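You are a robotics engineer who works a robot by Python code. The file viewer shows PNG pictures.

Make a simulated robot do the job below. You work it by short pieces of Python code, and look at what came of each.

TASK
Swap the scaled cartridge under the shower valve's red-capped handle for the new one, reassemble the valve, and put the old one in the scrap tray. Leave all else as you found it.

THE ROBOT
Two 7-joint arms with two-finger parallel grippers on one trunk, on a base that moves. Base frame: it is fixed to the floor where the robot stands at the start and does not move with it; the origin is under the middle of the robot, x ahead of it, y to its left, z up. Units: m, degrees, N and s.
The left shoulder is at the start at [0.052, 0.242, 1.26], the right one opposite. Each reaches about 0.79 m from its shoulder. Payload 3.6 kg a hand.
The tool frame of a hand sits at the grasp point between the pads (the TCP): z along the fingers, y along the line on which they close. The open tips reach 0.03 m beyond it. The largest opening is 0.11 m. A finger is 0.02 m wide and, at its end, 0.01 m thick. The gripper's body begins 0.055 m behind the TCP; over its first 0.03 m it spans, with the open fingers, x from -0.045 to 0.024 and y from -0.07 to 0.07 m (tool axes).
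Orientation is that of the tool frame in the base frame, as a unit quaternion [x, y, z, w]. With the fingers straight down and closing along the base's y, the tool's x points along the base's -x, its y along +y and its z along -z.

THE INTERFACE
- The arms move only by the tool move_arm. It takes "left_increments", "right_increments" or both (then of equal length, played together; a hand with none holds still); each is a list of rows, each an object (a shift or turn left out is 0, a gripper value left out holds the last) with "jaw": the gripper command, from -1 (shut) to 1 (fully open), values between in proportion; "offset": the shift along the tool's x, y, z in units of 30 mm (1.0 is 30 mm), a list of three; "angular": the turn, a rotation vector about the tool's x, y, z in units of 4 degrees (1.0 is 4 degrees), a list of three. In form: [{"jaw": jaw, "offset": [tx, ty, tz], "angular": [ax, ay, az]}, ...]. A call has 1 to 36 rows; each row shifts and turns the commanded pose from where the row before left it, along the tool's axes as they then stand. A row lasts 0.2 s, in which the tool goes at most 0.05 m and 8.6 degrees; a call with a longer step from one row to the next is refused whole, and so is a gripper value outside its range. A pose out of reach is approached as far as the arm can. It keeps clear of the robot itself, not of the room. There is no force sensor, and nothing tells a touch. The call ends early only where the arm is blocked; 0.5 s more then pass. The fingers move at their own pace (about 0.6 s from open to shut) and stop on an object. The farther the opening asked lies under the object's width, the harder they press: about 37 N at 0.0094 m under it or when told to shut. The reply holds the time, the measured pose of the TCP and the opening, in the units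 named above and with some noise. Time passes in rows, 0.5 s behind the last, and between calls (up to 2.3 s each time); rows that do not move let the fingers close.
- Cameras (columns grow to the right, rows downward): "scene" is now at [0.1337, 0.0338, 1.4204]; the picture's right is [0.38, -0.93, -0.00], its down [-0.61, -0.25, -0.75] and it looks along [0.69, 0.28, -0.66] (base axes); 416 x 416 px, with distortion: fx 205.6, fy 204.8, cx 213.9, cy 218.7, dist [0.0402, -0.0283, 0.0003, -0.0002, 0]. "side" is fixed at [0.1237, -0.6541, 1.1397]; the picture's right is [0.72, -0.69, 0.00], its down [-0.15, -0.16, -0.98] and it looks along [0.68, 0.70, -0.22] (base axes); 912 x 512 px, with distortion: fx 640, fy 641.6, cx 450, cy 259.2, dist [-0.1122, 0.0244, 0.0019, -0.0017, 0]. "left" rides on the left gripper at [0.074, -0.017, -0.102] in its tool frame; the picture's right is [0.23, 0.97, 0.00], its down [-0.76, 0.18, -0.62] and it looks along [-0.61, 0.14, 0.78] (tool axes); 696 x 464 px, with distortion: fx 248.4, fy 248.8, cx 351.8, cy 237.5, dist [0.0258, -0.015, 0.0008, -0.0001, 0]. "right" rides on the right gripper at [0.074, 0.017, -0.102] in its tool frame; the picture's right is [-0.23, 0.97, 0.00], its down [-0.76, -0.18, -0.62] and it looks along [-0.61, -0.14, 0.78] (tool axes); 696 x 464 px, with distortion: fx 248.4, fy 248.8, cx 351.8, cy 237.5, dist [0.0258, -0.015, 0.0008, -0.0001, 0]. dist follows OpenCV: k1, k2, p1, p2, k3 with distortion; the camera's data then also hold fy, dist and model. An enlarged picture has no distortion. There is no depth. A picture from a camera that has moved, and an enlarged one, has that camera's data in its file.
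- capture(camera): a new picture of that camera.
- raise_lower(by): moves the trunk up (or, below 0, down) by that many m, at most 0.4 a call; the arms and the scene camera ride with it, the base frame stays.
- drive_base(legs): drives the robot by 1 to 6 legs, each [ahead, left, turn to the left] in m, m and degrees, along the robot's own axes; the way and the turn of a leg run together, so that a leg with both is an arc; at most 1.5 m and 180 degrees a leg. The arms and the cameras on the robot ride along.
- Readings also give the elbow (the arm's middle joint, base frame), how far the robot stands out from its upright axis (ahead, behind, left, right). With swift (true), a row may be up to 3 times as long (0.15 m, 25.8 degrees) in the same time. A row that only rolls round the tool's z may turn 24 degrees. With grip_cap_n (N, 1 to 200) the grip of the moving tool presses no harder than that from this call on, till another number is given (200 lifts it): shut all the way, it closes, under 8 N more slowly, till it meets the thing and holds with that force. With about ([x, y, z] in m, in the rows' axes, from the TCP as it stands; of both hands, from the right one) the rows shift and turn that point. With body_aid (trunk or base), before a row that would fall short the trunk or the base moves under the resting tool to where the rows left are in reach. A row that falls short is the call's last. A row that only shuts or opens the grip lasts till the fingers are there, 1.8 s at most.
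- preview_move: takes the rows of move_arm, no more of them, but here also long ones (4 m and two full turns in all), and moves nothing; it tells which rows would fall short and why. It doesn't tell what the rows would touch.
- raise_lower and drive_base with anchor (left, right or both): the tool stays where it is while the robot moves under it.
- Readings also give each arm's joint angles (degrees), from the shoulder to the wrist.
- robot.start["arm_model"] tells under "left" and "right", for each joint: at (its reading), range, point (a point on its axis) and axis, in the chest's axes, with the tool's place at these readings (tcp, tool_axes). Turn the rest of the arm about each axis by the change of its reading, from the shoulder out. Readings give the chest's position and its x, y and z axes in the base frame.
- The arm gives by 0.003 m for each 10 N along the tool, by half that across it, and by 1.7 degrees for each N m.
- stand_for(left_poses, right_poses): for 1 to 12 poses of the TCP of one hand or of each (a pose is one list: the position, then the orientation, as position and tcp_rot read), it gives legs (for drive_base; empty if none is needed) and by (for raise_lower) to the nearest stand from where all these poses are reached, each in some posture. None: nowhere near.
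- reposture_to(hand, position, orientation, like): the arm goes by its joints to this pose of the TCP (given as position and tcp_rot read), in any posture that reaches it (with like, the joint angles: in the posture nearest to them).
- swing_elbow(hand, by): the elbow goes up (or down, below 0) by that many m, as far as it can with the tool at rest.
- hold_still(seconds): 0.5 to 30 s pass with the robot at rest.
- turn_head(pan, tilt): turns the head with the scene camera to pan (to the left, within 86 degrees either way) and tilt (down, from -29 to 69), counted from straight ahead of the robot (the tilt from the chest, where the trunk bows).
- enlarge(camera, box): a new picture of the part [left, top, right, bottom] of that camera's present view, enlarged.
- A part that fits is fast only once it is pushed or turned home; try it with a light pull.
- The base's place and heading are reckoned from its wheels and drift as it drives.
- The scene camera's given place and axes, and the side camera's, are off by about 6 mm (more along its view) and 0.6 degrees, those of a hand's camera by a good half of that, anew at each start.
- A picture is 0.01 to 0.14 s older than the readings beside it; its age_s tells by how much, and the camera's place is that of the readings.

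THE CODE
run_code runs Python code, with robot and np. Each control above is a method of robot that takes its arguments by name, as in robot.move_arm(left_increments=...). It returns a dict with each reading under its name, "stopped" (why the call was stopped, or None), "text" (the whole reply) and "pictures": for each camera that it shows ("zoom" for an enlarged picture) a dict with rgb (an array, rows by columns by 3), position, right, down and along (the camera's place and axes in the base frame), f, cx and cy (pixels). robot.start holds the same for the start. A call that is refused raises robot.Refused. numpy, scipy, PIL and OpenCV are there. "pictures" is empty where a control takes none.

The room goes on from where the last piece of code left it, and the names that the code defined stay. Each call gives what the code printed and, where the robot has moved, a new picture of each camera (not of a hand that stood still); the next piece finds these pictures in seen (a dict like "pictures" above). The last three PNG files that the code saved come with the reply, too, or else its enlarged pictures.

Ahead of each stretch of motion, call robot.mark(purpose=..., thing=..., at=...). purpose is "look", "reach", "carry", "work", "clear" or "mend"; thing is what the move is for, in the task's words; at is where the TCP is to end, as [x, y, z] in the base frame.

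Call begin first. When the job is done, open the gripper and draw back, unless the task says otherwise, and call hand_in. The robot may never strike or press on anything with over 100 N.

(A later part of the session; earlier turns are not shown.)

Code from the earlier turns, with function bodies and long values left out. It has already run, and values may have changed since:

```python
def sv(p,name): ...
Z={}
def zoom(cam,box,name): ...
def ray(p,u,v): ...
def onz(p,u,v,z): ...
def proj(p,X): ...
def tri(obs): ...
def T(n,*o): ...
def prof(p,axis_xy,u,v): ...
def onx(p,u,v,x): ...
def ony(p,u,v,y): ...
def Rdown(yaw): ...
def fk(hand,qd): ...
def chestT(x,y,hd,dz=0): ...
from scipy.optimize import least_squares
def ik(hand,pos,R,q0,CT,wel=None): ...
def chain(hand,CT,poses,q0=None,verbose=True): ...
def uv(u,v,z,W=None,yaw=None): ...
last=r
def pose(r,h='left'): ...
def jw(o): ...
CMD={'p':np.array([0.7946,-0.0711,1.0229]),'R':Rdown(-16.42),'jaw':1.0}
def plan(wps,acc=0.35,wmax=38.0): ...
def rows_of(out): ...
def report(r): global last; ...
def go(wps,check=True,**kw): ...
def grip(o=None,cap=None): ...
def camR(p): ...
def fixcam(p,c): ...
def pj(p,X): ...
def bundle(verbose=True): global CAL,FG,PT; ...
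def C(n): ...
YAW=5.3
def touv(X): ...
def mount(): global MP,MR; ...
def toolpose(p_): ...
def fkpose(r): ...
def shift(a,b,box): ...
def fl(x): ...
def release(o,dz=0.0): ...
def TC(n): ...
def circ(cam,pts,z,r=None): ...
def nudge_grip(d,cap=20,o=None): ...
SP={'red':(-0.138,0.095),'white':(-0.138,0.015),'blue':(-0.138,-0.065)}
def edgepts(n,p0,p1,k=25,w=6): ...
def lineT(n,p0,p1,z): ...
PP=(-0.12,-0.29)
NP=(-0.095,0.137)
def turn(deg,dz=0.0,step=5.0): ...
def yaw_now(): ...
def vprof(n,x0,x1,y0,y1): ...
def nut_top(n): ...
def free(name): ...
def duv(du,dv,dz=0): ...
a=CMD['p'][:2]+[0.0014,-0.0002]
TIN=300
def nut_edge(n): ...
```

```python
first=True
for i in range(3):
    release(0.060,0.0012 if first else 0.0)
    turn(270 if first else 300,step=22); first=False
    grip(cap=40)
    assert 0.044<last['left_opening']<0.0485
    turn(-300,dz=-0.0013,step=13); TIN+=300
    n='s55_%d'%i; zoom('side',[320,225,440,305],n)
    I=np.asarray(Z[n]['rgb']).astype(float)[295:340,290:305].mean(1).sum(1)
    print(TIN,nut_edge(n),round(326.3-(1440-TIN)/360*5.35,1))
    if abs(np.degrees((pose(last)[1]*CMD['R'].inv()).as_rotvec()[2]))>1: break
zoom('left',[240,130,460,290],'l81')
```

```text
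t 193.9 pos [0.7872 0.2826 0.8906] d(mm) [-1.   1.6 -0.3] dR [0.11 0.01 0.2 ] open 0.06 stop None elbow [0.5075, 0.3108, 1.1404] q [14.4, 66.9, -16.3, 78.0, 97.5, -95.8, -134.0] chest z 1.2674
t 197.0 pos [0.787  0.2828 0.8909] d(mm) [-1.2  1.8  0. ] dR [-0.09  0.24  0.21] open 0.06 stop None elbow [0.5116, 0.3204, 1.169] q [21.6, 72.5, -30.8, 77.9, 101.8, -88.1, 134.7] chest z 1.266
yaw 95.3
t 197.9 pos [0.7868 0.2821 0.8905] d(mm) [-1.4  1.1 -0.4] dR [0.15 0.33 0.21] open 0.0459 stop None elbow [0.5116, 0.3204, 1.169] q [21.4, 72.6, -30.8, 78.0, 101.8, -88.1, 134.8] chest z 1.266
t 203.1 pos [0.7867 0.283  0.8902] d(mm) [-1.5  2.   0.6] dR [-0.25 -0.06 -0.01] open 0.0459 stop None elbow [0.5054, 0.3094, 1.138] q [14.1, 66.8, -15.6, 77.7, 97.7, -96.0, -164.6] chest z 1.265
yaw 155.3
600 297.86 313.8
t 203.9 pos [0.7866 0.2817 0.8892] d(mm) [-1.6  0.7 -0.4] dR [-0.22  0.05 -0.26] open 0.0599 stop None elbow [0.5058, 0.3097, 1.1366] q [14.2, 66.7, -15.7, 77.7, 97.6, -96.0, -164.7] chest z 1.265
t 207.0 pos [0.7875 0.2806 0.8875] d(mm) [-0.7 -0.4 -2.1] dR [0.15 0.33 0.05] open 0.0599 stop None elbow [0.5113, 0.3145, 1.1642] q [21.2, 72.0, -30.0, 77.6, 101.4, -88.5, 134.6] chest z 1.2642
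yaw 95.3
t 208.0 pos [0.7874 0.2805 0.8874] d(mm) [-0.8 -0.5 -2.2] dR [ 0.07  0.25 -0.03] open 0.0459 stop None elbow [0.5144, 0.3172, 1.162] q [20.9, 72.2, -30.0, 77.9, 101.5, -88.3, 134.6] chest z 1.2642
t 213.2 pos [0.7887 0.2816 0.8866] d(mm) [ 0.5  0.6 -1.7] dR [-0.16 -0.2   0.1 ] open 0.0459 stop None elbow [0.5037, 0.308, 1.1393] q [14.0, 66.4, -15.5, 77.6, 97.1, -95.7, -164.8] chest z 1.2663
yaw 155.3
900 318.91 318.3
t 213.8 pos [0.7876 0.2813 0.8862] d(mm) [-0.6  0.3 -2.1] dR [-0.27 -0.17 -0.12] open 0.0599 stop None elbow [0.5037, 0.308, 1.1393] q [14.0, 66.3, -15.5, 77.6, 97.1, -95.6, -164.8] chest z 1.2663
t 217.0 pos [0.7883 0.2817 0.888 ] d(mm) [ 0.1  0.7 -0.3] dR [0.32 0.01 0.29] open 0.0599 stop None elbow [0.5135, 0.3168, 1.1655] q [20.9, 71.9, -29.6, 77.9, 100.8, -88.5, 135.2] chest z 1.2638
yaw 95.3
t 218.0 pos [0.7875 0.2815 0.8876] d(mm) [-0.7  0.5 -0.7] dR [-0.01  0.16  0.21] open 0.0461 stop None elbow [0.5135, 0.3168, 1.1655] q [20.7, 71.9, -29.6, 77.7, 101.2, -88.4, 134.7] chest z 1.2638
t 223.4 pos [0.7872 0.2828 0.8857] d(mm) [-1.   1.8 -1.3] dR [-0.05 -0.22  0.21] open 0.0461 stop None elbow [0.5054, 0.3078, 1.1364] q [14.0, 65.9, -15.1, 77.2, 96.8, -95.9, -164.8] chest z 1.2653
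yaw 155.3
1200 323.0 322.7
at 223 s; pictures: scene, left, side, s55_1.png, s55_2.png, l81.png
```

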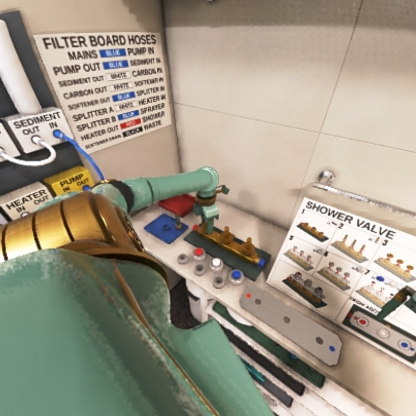

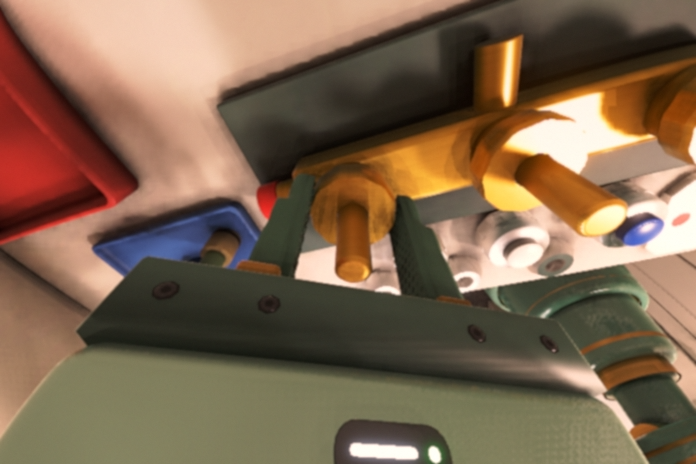

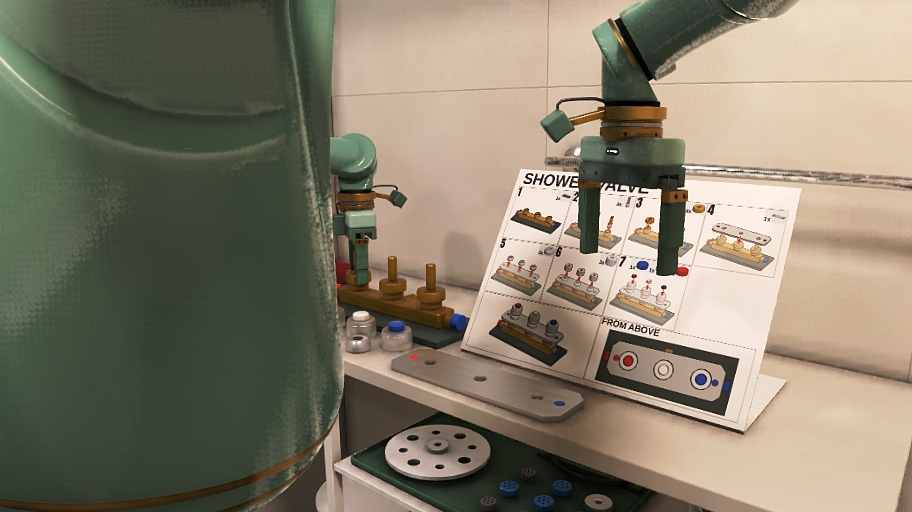

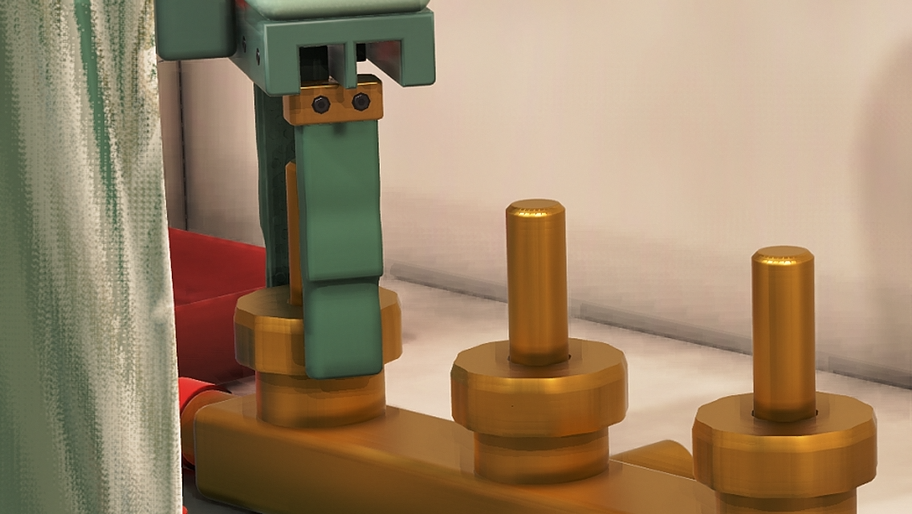

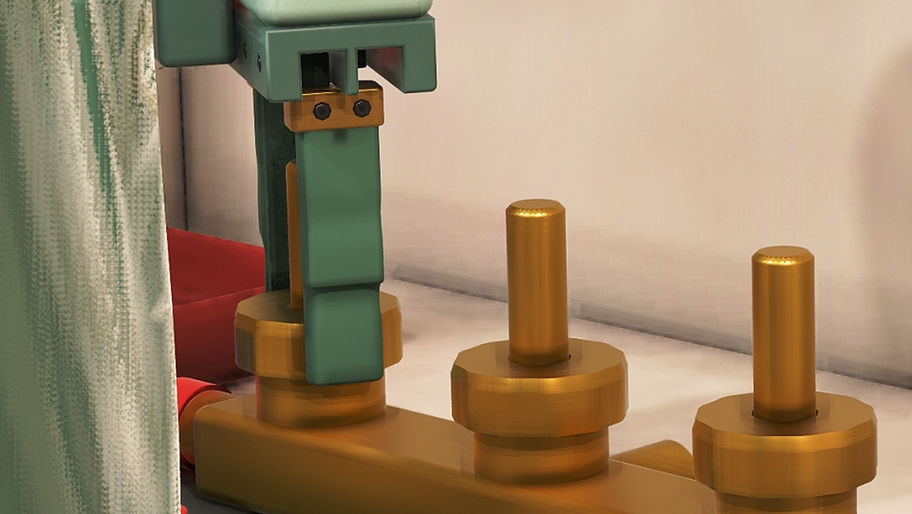

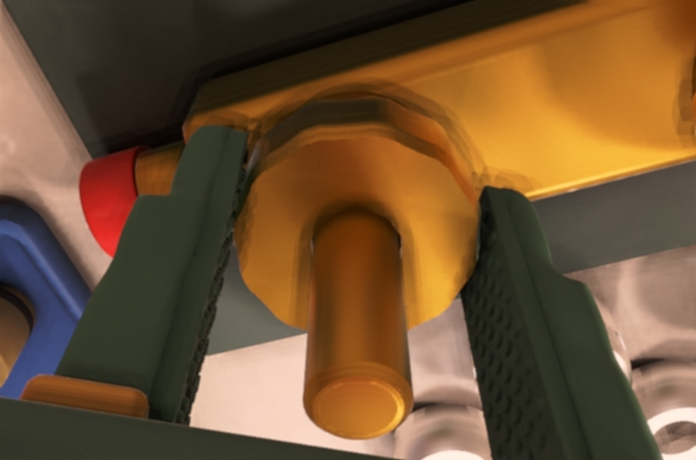

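```python
release(0.060)
turn(300,step=22)
grip(cap=40)
turn(-190,dz=-0.0008,step=13); TIN+=190
def lagz(): return float(np.degrees((pose(last)[1]*CMD['R'].inv()).as_rotvec()[2]))
zoom('side',[320,225,440,305],'s56'); zoom('left',[240,130,460,290],'l82'); print(TIN,nut_edge('s56'),lagz())
o0=last['left_opening']
while lagz()<0.9 and last['left_opening']<o0+0.0006 and TIN<1480:
    turn(-12,step=6); TIN+=12
    zoom('side',[320,225,440,305],'s57'); zoom('left',[240,130,460,290],'l83'); print(TIN,nut_edge('s57'),round(lagz(),2),shift('l82','l83',(245,250,310,330)))
```

```text
t 223.9 pos [0.7887 0.2814 0.8842] d(mm) [ 0.5  0.4 -2.8] dR [-0.14 -0.09  0.21] open 0.0604 stop None elbow [0.5022, 0.3094, 1.1375] q [13.9, 65.7, -15.2, 77.2, 96.6, -95.7, -164.8] chest z 1.2652
t 227.2 pos [0.7885 0.2827 0.8853] d(mm) [ 0.3  1.7 -1.7] dR [-0.24 -0.09  0.54] open 0.0604 stop None elbow [0.514, 0.3142, 1.1616] q [20.9, 71.5, -30.0, 76.9, 100.9, -87.5, 134.1] chest z 1.2672
yaw 95.3
t 228.1 pos [0.7868 0.2825 0.8837] d(mm) [-1.4  1.5 -3.3] dR [-0.25  0.07  0.21] open 0.0458 stop None elbow [0.5122, 0.3195, 1.1651] q [20.7, 71.6, -30.0, 77.1, 100.9, -87.5, 133.9] chest z 1.2672
t 231.5 pos [0.7865 0.2824 0.8828] d(mm) [-1.7  1.4 -3.4] dR [ 0.32 -0.01 -0.08] open 0.0458 stop None elbow [0.5043, 0.311, 1.1428] q [15.5, 67.5, -19.1, 77.2, 97.3, -93.5, -55.2] chest z 1.2656
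yaw -94.7
1390 325.46 -0.08200749345195354
t 232.3 pos [0.7866 0.2824 0.8828] d(mm) [-1.6  1.4 -3.4] dR [ 0.23 -0.12  0.03] open 0.0458 stop None elbow [0.5043, 0.311, 1.1428] q [15.1, 67.4, -18.7, 77.2, 97.3, -93.5, -67.2] chest z 1.2656
yaw -106.7
1402 325.86 0.03 (array([-3.96, -5.91], dtype=float32), 0.912)
t 233.0 pos [0.7867 0.2824 0.8827] d(mm) [-1.5  1.4 -3.5] dR [ 0.16 -0.04  0.14] open 0.0458 stop None elbow [0.5105, 0.3101, 1.1404] q [15.2, 67.1, -18.3, 76.9, 97.3, -93.9, -79.2] chest z 1.2656
yaw -118.7
1414 325.6 0.14 (array([-3.24, -4.76], dtype=float32), 0.915)
t 233.7 pos [0.7867 0.2823 0.8827] d(mm) [-1.5  1.3 -3.5] dR [ 0.1  -0.21 -0.12] open 0.0458 stop None elbow [0.5062, 0.3064, 1.1417] q [14.9, 67.1, -17.9, 77.2, 97.2, -94.0, -91.1] chest z 1.2656
yaw -130.7
1426 326.0 -0.12 (array([-3.17, -4.62], dtype=float32), 0.875)
t 234.4 pos [0.7868 0.2822 0.8826] d(mm) [-1.4  1.2 -3.6] dR [ 0.18 -0.18  0.15] open 0.0458 stop None elbow [0.5056, 0.3099, 1.1354] q [14.8, 66.9, -17.6, 77.2, 97.1, -94.1, -103.0] chest z 1.2656
yaw -142.7
1438 326.0 0.15 (array([-5.33, -7.57], dtype=float32), 0.832)
t 235.2 pos [0.7868 0.2822 0.8826] d(mm) [-1.4  1.2 -3.6] dR [ 0.14 -0.09  0.11] open 0.0458 stop None elbow [0.5056, 0.3099, 1.1354] q [14.6, 66.8, -17.3, 77.2, 97.0, -94.3, -115.1] chest z 1.266
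yaw -154.7
1450 326.04 0.11 (array([6.41, 5.87], dtype=float32), 0.849)
t 235.9 pos [0.7869 0.2821 0.8826] d(mm) [-1.3  1.1 -3.6] dR [ 0.01 -0.11  0.37] open 0.0458 stop None elbow [0.5084, 0.307, 1.1393] q [14.3, 66.7, -16.9, 77.3, 96.9, -94.4, -126.8] chest z 1.266
yaw -166.7
1462 326.36 0.37 (array([262.2 , -99.98], dtype=float32), 0.763)
t 236.6 pos [0.7869 0.282  0.8826] d(mm) [-1.3  1.  -3.6] dR [ 0.   -0.11  0.65] open 0.0458 stop None elbow [0.5059, 0.3094, 1.1354] q [14.3, 66.5, -16.6, 77.3, 96.8, -94.6, -138.5] chest z 1.266
yaw -178.7
1474 326.14 0.65 (array([ 261.22, -105.16], dtype=float32), 0.925)
t 237.3 pos [0.7869 0.2819 0.8825] d(mm) [-1.3  0.9 -3.7] dR [-0.02 -0.23  0.37] open 0.0458 stop None elbow [0.5033, 0.3094, 1.1369] q [14.1, 66.4, -16.2, 77.3, 96.8, -94.8, -150.7] chest z 1.266
yaw 169.3
1486 326.53 0.37 (array([ 264.08, -103.21], dtype=float32), 0.929)
at 237 s; pictures: scene, left, side, l82.png, s57.png, l83.png
```

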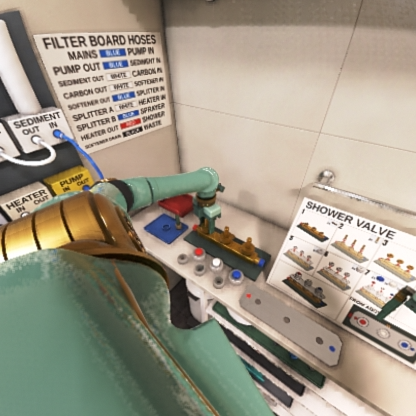

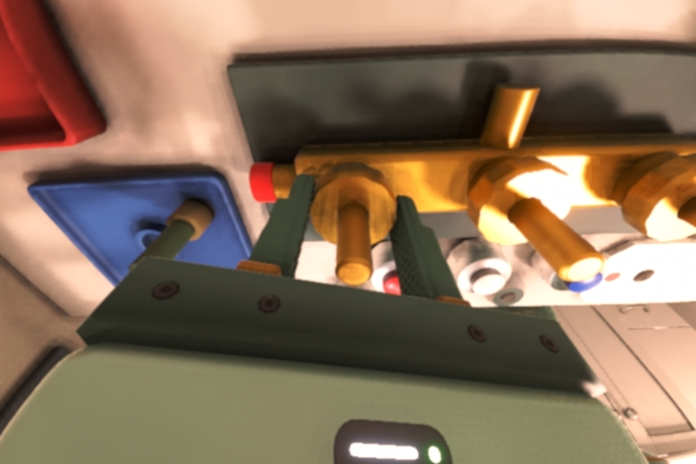

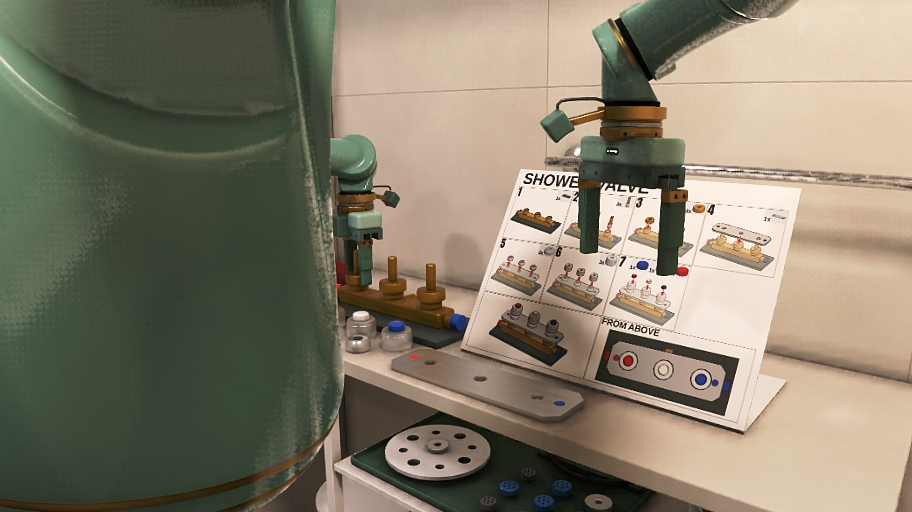

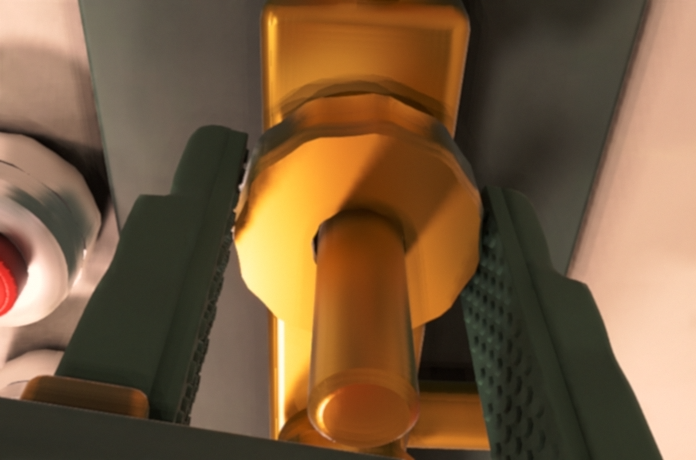

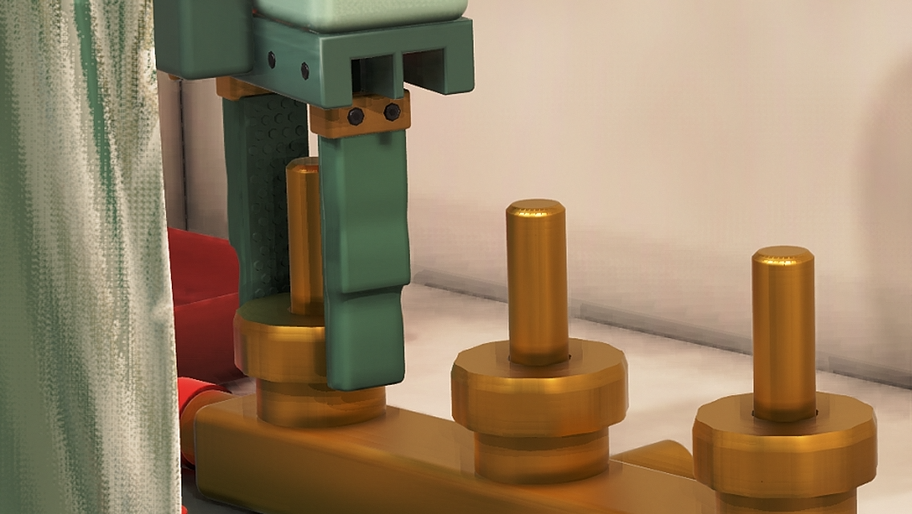

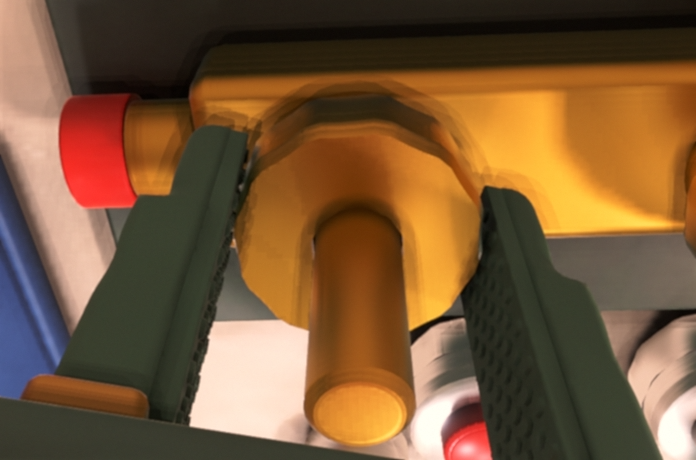

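```python
for i in range(2):
    turn(-9,step=4.5); TIN+=9
    zoom('side',[320,225,440,305],'s58'); zoom('left',[240,130,460,290],'l84_%d'%i); tp=toolpose(Z['l84_%d'%i])
    print(TIN,nut_edge('s58'),round(lagz(),2),np.degrees((tp[1]*CMD['R'].inv()).as_rotvec()).round(2),last['left_opening'])
    if lagz()>1.0: break
for k in ('l81','l82','l83'): print(k,np.degrees(np.arctan2(*(lambda y:(-y[0],y[1]))(toolpose(Z[k])[1].apply([0,1,0])))).round(2))
```

```text
t 238.0 pos [0.7868 0.2811 0.8833] d(mm) [-1.4  0.1 -2.9] dR [-0.15 -0.21  0.59] open 0.0458 stop None elbow [0.5061, 0.3094, 1.1385] q [14.0, 66.2, -16.0, 77.3, 96.7, -94.9, -159.4] chest z 1.266
yaw 160.3
1495 327.0 0.59 [ 0.03 -0.26  0.76] 0.0458
t 238.8 pos [0.7868 0.2811 0.8833] d(mm) [-1.4  0.1 -2.9] dR [-0.06 -0.22  0.79] open 0.0458 stop None elbow [0.5061, 0.3094, 1.1385] q [13.9, 66.1, -15.8, 77.3, 96.7, -95.1, -168.3] chest z 1.266
yaw 151.3
1504 300.26 0.79 [-0.   -0.17  0.77] 0.0458
l81 155.48
l82 -94.8
l83 169.71
at 239 s; pictures: scene, left, side, l84_0.png, s58.png, l84_1.png
```

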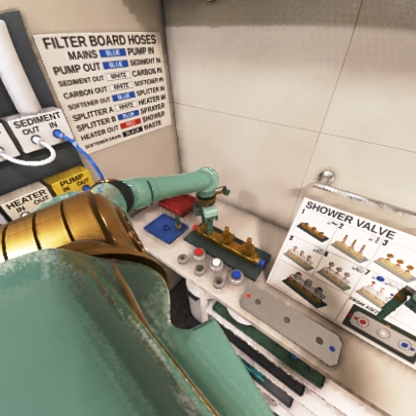

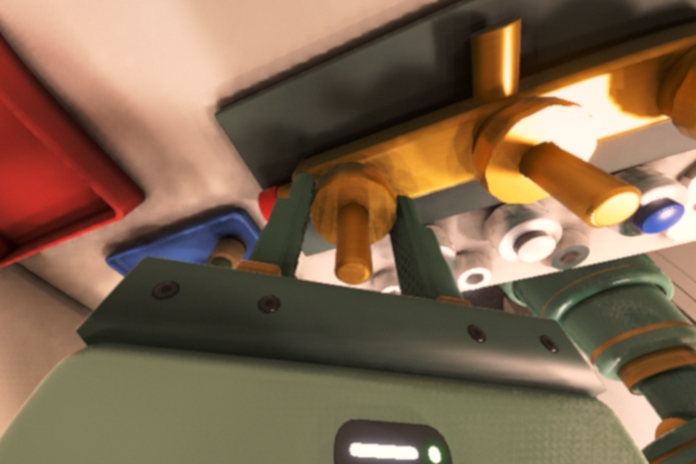

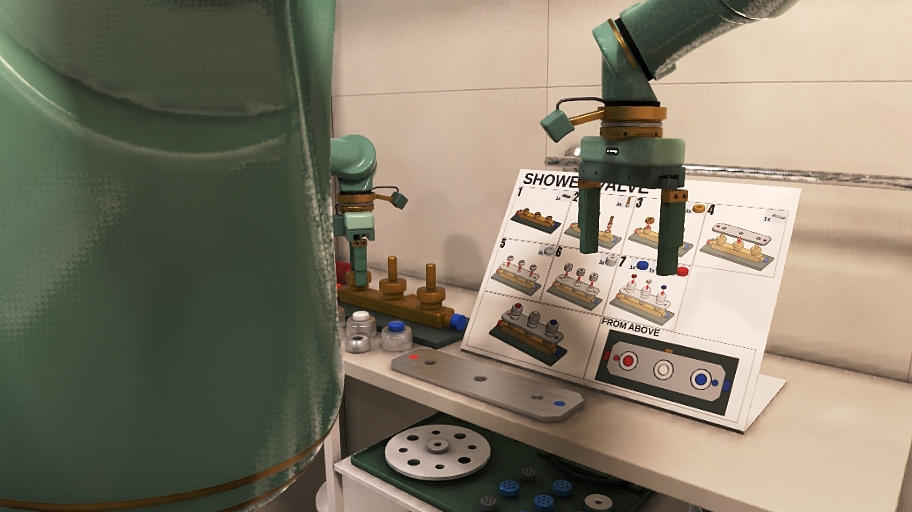

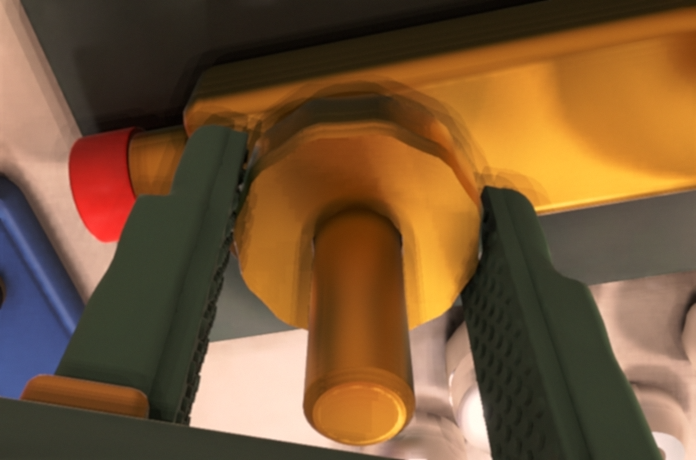

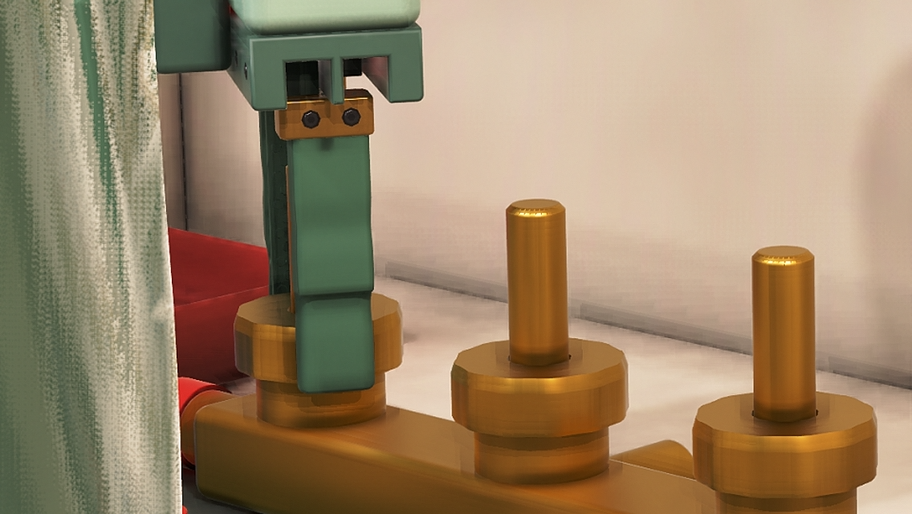

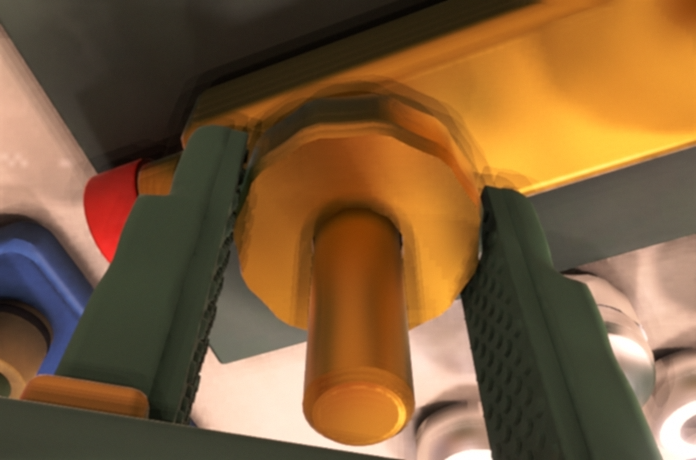

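```python
robot.mark(purpose='clear',thing='nut',at=fl([*a,0.96]))
release(0.062)
robot.mark(purpose='reach',thing='cover plate',at=fl(uv(*PP,0.831)))
go([dict(p=[*a,0.972],v=0.1,r=0.015),dict(p=uv(-0.11,-0.12,0.965),yaw=-125,o=0.09,v=0.2,r=0.04),dict(p=uv(*PP,0.92),yaw=YAW-90,o=0.102,v=0.2,r=0.025),dict(p=uv(*PP,0.845),v=0.1)])
zoom('left',[180,60,520,290],'l85'); zoom('side',[320,225,440,305],'s59'); zoom('side',[380,280,620,420],'s60')
print(toolpose(Z['l85'])[0].round(4),nut_edge('s59'))
```

```text
t 239.3 pos [0.7873 0.2815 0.8826] d(mm) [-0.9  0.5 -3.6] dR [-0.03 -0.11  0.21] open 0.0622 stop None elbow [0.5074, 0.3077, 1.1364] q [14.1, 65.9, -15.8, 77.0, 96.6, -95.2, -169.0] chest z 1.266
t 245.2 pos [ 0.7019 -0.1068  0.8412] d(mm) [ 0.8  1.  -3.8] dR [0.08 0.08 0.21] open 0.1018 stop None elbow [0.5697, 0.1538, 1.0367] q [35.6, 32.6, -54.1, 100.8, 81.3, -114.6, 20.5] chest z 1.2657
[ 0.7013 -0.1081  0.8402] 326.41
at 245 s; pictures: scene, left, side, l85.png, s59.png, s60.png
```

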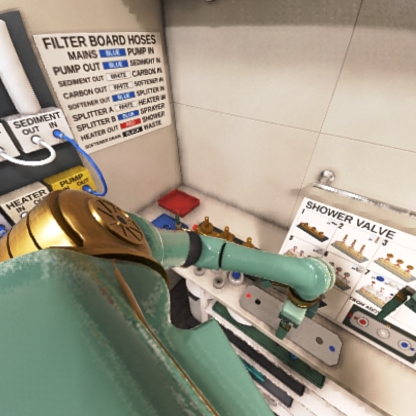

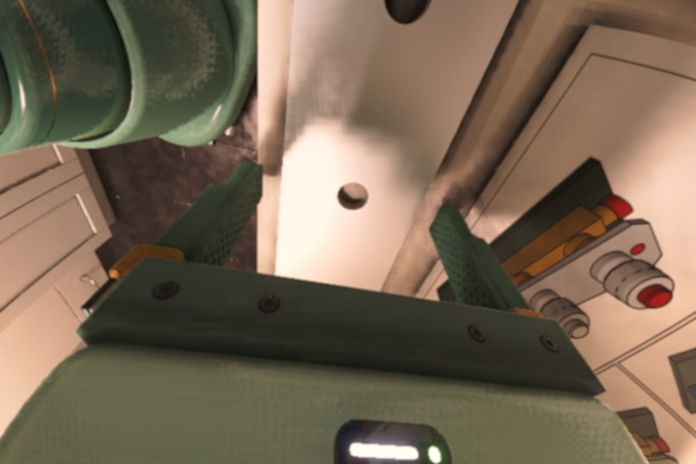

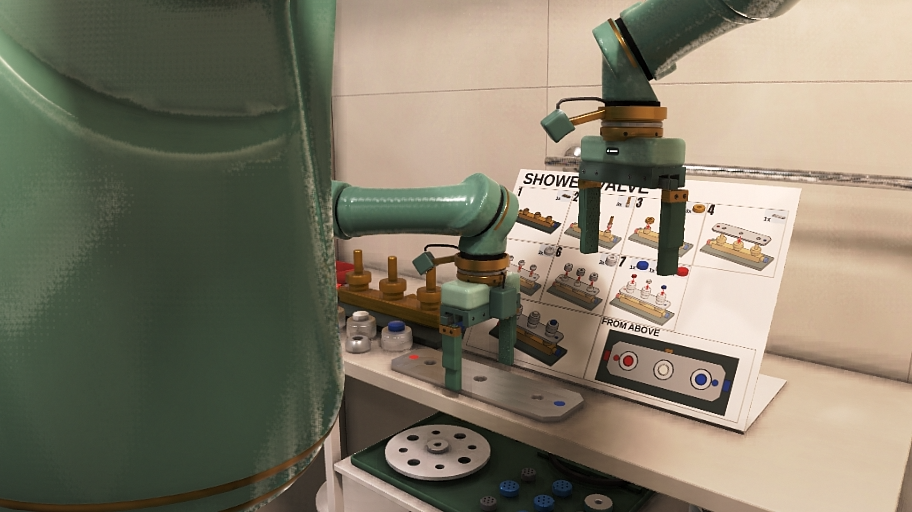

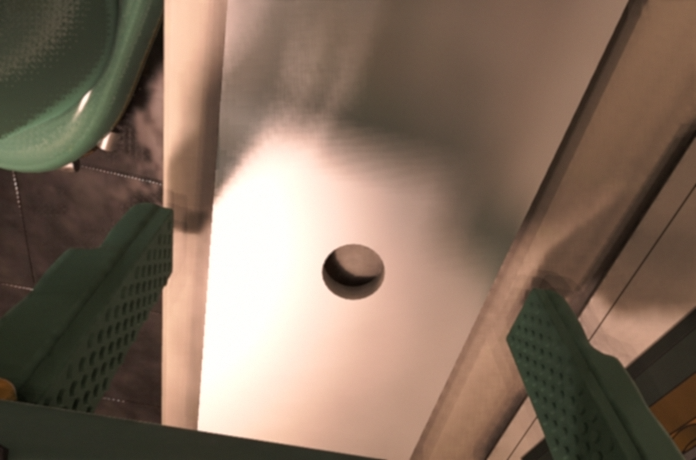

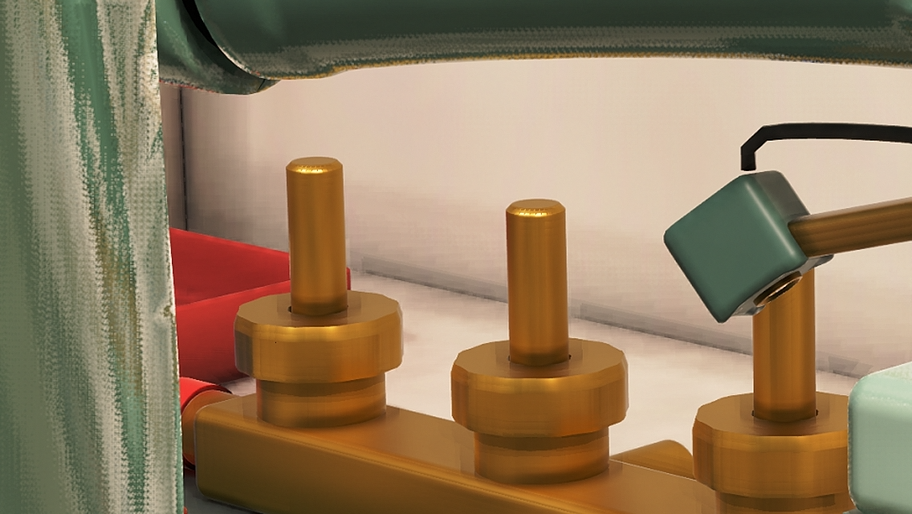

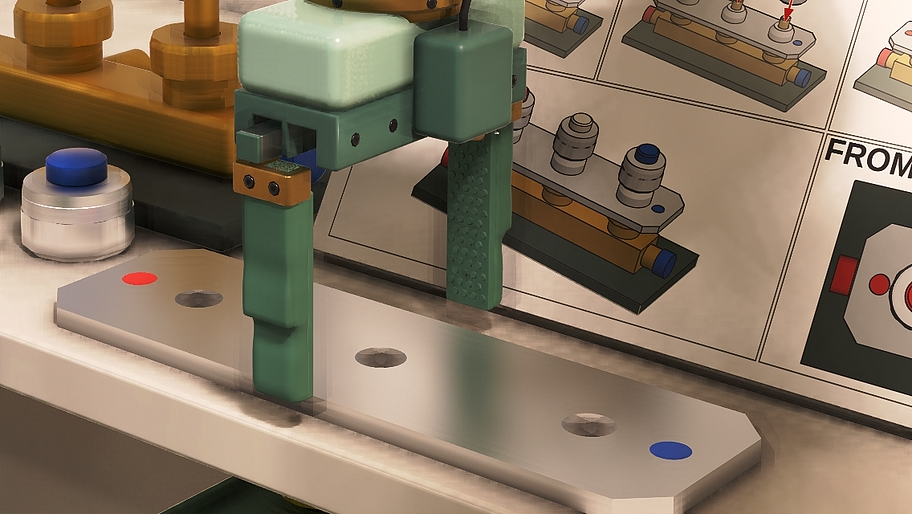

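```python
def sync(n=None,w=(1,1,1)):
    m=pose(last)[0] if n is None else (pose(last)[0]+toolpose(Z[n])[0])/2
    CMD['p']=CMD['p']+(m-CMD['p'])*np.array(w); print('sync',CMD['p'].round(4))
sync('l85')
def ringfit(n,c,rx,ry,z,ang=(0,360),k=36,w=5):
    from scipy.ndimage import map_coordinates,gaussian_filter
    I=np.asarray(Z[n]['rgb']).astype(float); I=np.stack([gaussian_filter(I[...,ch],1.0) for ch in range(3)],-1); s=np.arange(-w,w+.01,0.25); pts=[]
    for t in np.radians(np.linspace(*ang,k)):
        p=np.array(c)+[rx*np.cos(t),ry*np.sin(t)]; nn=np.array([np.cos(t)/rx,np.sin(t)/ry]); nn/=np.linalg.norm(nn); P=p+s[:,None]*nn
        v=np.stack([map_coordinates(I[...,ch],[P[:,1],P[:,0]],order=1,mode='nearest') for ch in range(3)],1)
        g=np.linalg.norm(np.gradient(v,axis=0),axis=1); g=np.maximum(g-0.6*g.max(),0); pts.append(p+nn*(s@g/max(g.sum(),1e-9)))
    X=np.array([onz(TC(n),u,v,z)[:2] for u,v in pts])*1000
    r=least_squares(lambda c:np.linalg.norm(X-c[:2],axis=1)-c[2],[*X.mean(0),10],loss='soft_l1',f_scale=0.15); return r.x.round(2)
print('now',ringfit('l85',(353,271),31,28,0.0327),lineT('l85',(226,8),(199,420),0.0327),lineT('l85',(627,8),(414,452),0.0327))
print('held before',ringfit('l36',(354.5,293.5),33,29,0.0218),lineT('l36',(216,8),(194,420),0.0218),lineT('l36',(650,8),(436,440),0.0218))
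```

```text
sync [ 0.7016 -0.1075  0.8407]
now [ 1.34 -1.    9.35] (0.58, -43.19, 0.09) (-0.01, 41.24, 0.52)
held before [ 0.57 -0.48  9.47] (0.35, -42.96, 0.11) (-0.37, 42.02, 0.31)
at 245 s; pictures: none, as the robot has not moved
```

```python
p1=CMD['p']+duv(-0.0005,0.0008)
go([dict(p=[p1[0],p1[1],0.8309],v=0.03)])
grip(cap=40)
assert 0.08<last['left_opening']<0.088
zoom('left',[180,60,520,290],'l86')
a=np.array([0.7955,0.1923])
robot.mark(purpose='carry',thing='cover plate',at=fl([*a,0.900]))
go([dict(p=[p1[0],p1[1],0.93],v=0.1,r=0.03),dict(p=uv(-0.085,-0.03,0.965),v=0.16,r=0.03),dict(p=[*a,0.965],v=0.12,r=0.008),dict(p=[*a,0.948],v=0.04)])
zoom('left',[180,60,520,290],'l87'); zoom('side',[320,215,480,325],'s61'); zoom('scene',[185,195,275,275],'h12')
print(toolpose(Z['l87'])[0].round(4),np.degrees((toolpose(Z['l87'])[1]*CMD['R'].inv()).as_rotvec()).round(2))
```

```text
t 245.9 pos [ 0.7005 -0.1066  0.8324] d(mm) [-0.5  0.1  1.5] dR [-0.08  0.08  0.29] open 0.1018 stop None elbow [0.5657, 0.1484, 1.0341] q [34.8, 32.3, -54.2, 99.6, 79.5, -112.7, 18.9] chest z 1.2657
t 247.2 pos [ 0.7003 -0.1069  0.8328] d(mm) [-0.7 -0.2  1.9] dR [-0.08  0.08  0.29] open 0.0834 stop None elbow [0.5657, 0.1484, 1.0341] q [34.9, 32.3, -54.2, 99.6, 79.6, -112.7, 18.9] chest z 1.2657
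t 251.6 pos [0.7954 0.1922 0.9499] d(mm) [-0.1 -0.1  1.9] dR [0.16 0.01 0.21] open 0.0834 stop None elbow [0.529, 0.3061, 1.1653] q [29.6, 69.7, -30.2, 92.5, 104.6, -105.4, -22.3] chest z 1.2671
[0.7959 0.1926 0.9502] [0.15 0.31 0.19]
at 252 s; pictures: scene, left, side, l87.png, s61.png, h12.png
```

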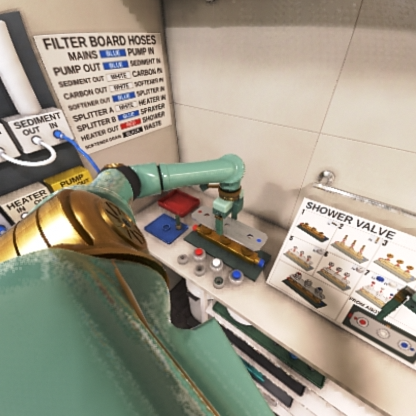

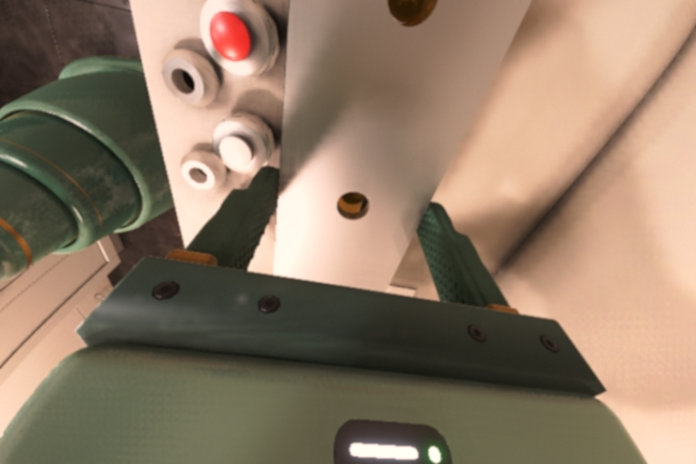

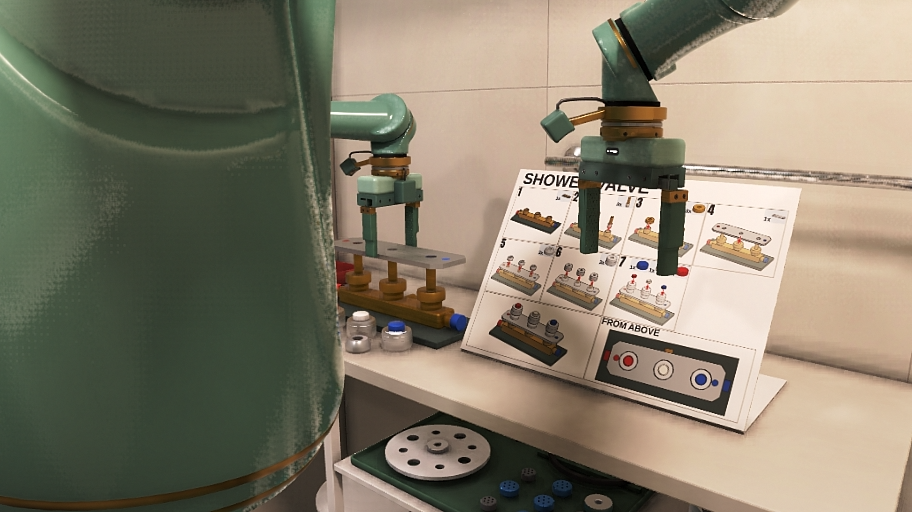

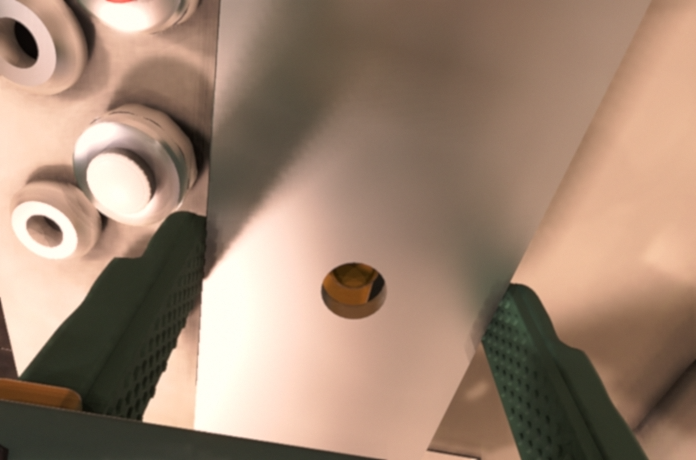

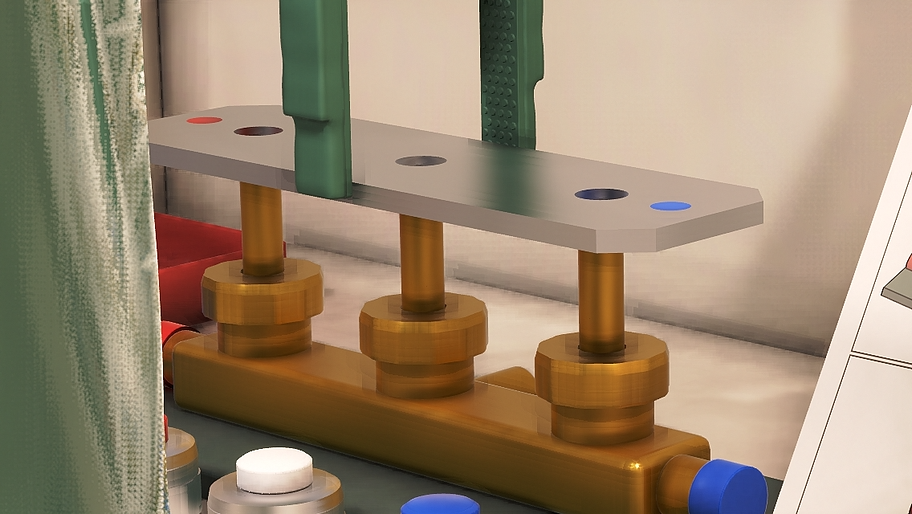

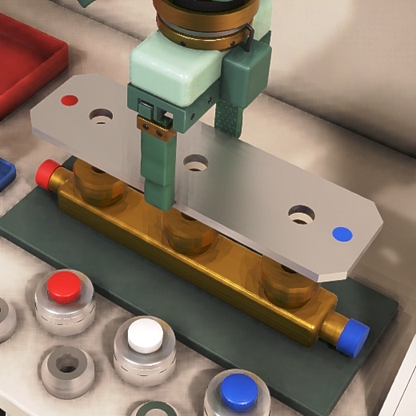

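```python
go([dict(p=[*a,0.932],v=0.02)])
assert last['left_position'][2]<0.936
go([dict(p=[*a,0.906],v=0.04,r=0),dict(p=[*a,0.8985],v=0.015)])
zoom('left',[180,60,520,290],'l88'); zoom('side',[320,215,480,325],'s62')
print(shift('s17','s62',(640,325,700,355)),shift('s17','s62',(185,228,230,250)))
```

```text
t 253.1 pos [0.7956 0.1937 0.9339] d(mm) [0.1 1.4 1.9] dR [ 0.08  0.08 -0.03] open 0.0834 stop None elbow [0.528, 0.3019, 1.155] q [27.0, 68.0, -28.5, 91.7, 102.1, -104.1, -23.6] chest z 1.2669
t 254.7 pos [0.7937 0.1933 0.9014] d(mm) [-1.8  1.   2.9] dR [0.32 0.18 0.05] open 0.0834 stop None elbow [0.5299, 0.2959, 1.1382] q [25.5, 64.9, -29.1, 88.1, 97.5, -100.4, -26.9] chest z 1.2667
(array([1.39, 0.64], dtype=float32), 0.945) (array([2.31, 0.21], dtype=float32), 0.953)
at 255 s; pictures: scene, left, side, l88.png, s62.png
```

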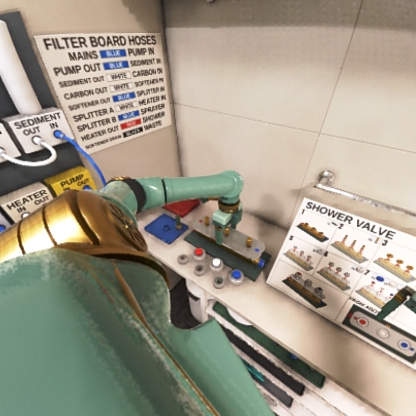

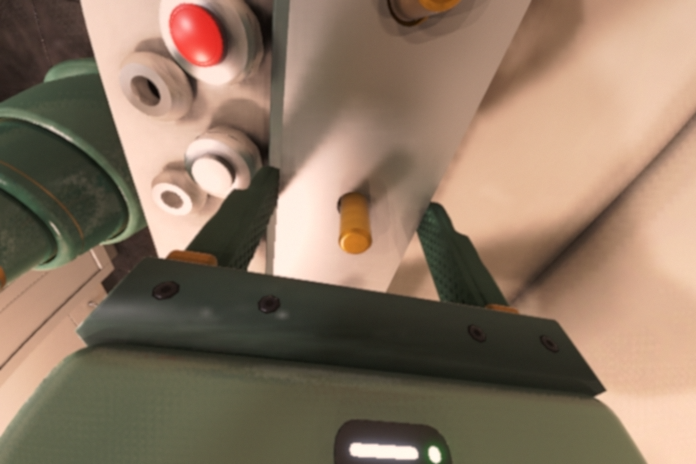

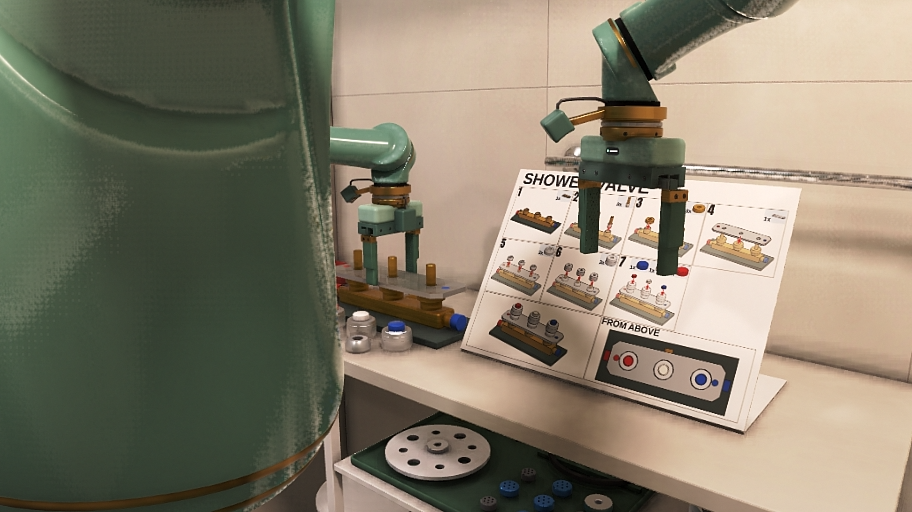

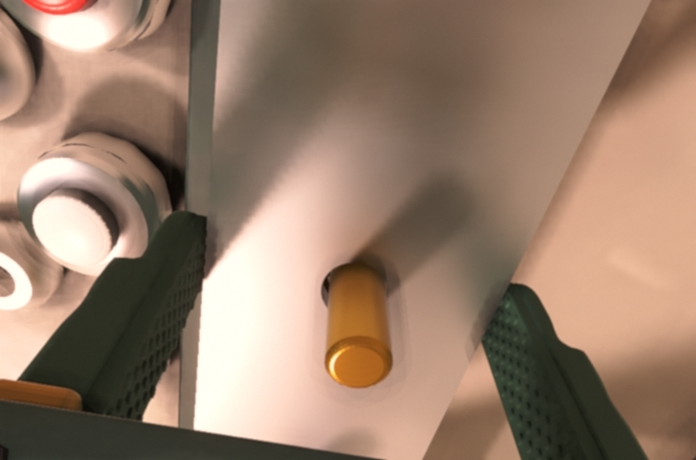

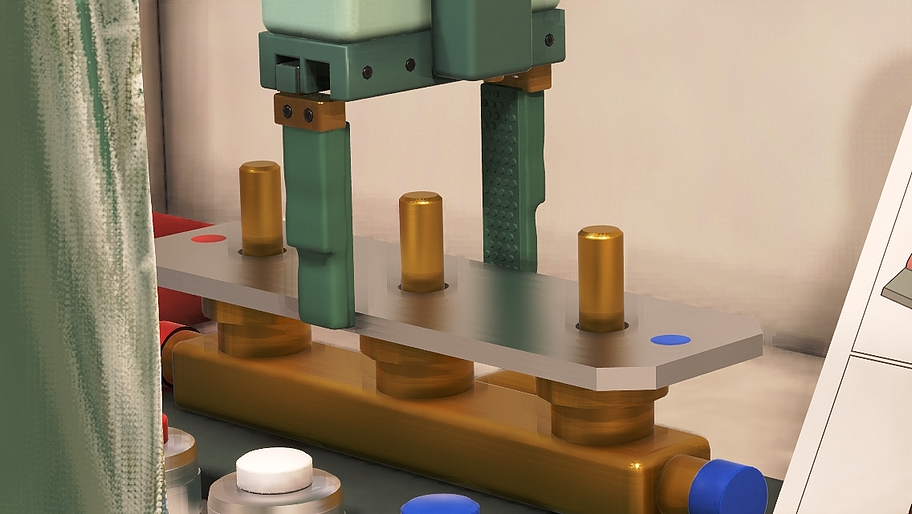

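```python
robot.mark(purpose='clear',thing='cover plate',at=fl([*a,0.96]))
d=duv(0.0007,0.0006,0.001)
r=robot.move_arm(left_increments=[{'offset':[float(x) for x in CMD['R'].inv().apply(d)/0.03]},{},{'jaw':jw(0.102)}]); CMD['p']=CMD['p']+d; CMD['jaw']=jw(0.102); report(r)
zoom('left',[180,60,520,290],'l89')
pk=SP['blue']
robot.mark(purpose='reach',thing='sleeve on the blue side',at=fl(uv(*pk,0.833)))
go([dict(p=[*CMD['p'][:2],0.962],v=0.1,r=0.012),dict(p=uv(*pk,0.94),yaw=YAW,o=0.056,v=0.16,r=0.02),dict(p=uv(*pk,0.86),v=0.14),dict(p=uv(*pk,0.8312),v=0.06)])
zoom('left',[240,110,460,270],'l90'); zoom('side',[320,215,480,325],'s63')
print(toolpose(Z['l90'])[0].round(4),shift('l25','l90',(290,240,425,355)))
```

```text
t 255.5 pos [0.7941 0.1933 0.901 ] d(mm) [-2.   0.3  1.5] dR [0.32 0.18 0.05] open 0.1014 stop None elbow [0.5299, 0.2959, 1.1382] q [25.5, 64.9, -29.1, 88.0, 97.5, -100.3, -27.1] chest z 1.2667
t 260.3 pos [0.6606 0.1153 0.832 ] d(mm) [-1.8  0.8  0.8] dR [-0.01  0.11  0.09] open 0.0559 stop None elbow [0.4921, 0.315, 1.1382] q [10.2, 70.0, -41.0, 114.1, 78.6, -81.6, 84.2] chest z 1.2655
[0.661  0.1136 0.8314] (array([-2.96,  8.28], dtype=float32), 0.976)
at 260 s; pictures: scene, left, side, l89.png, l90.png, s63.png
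```

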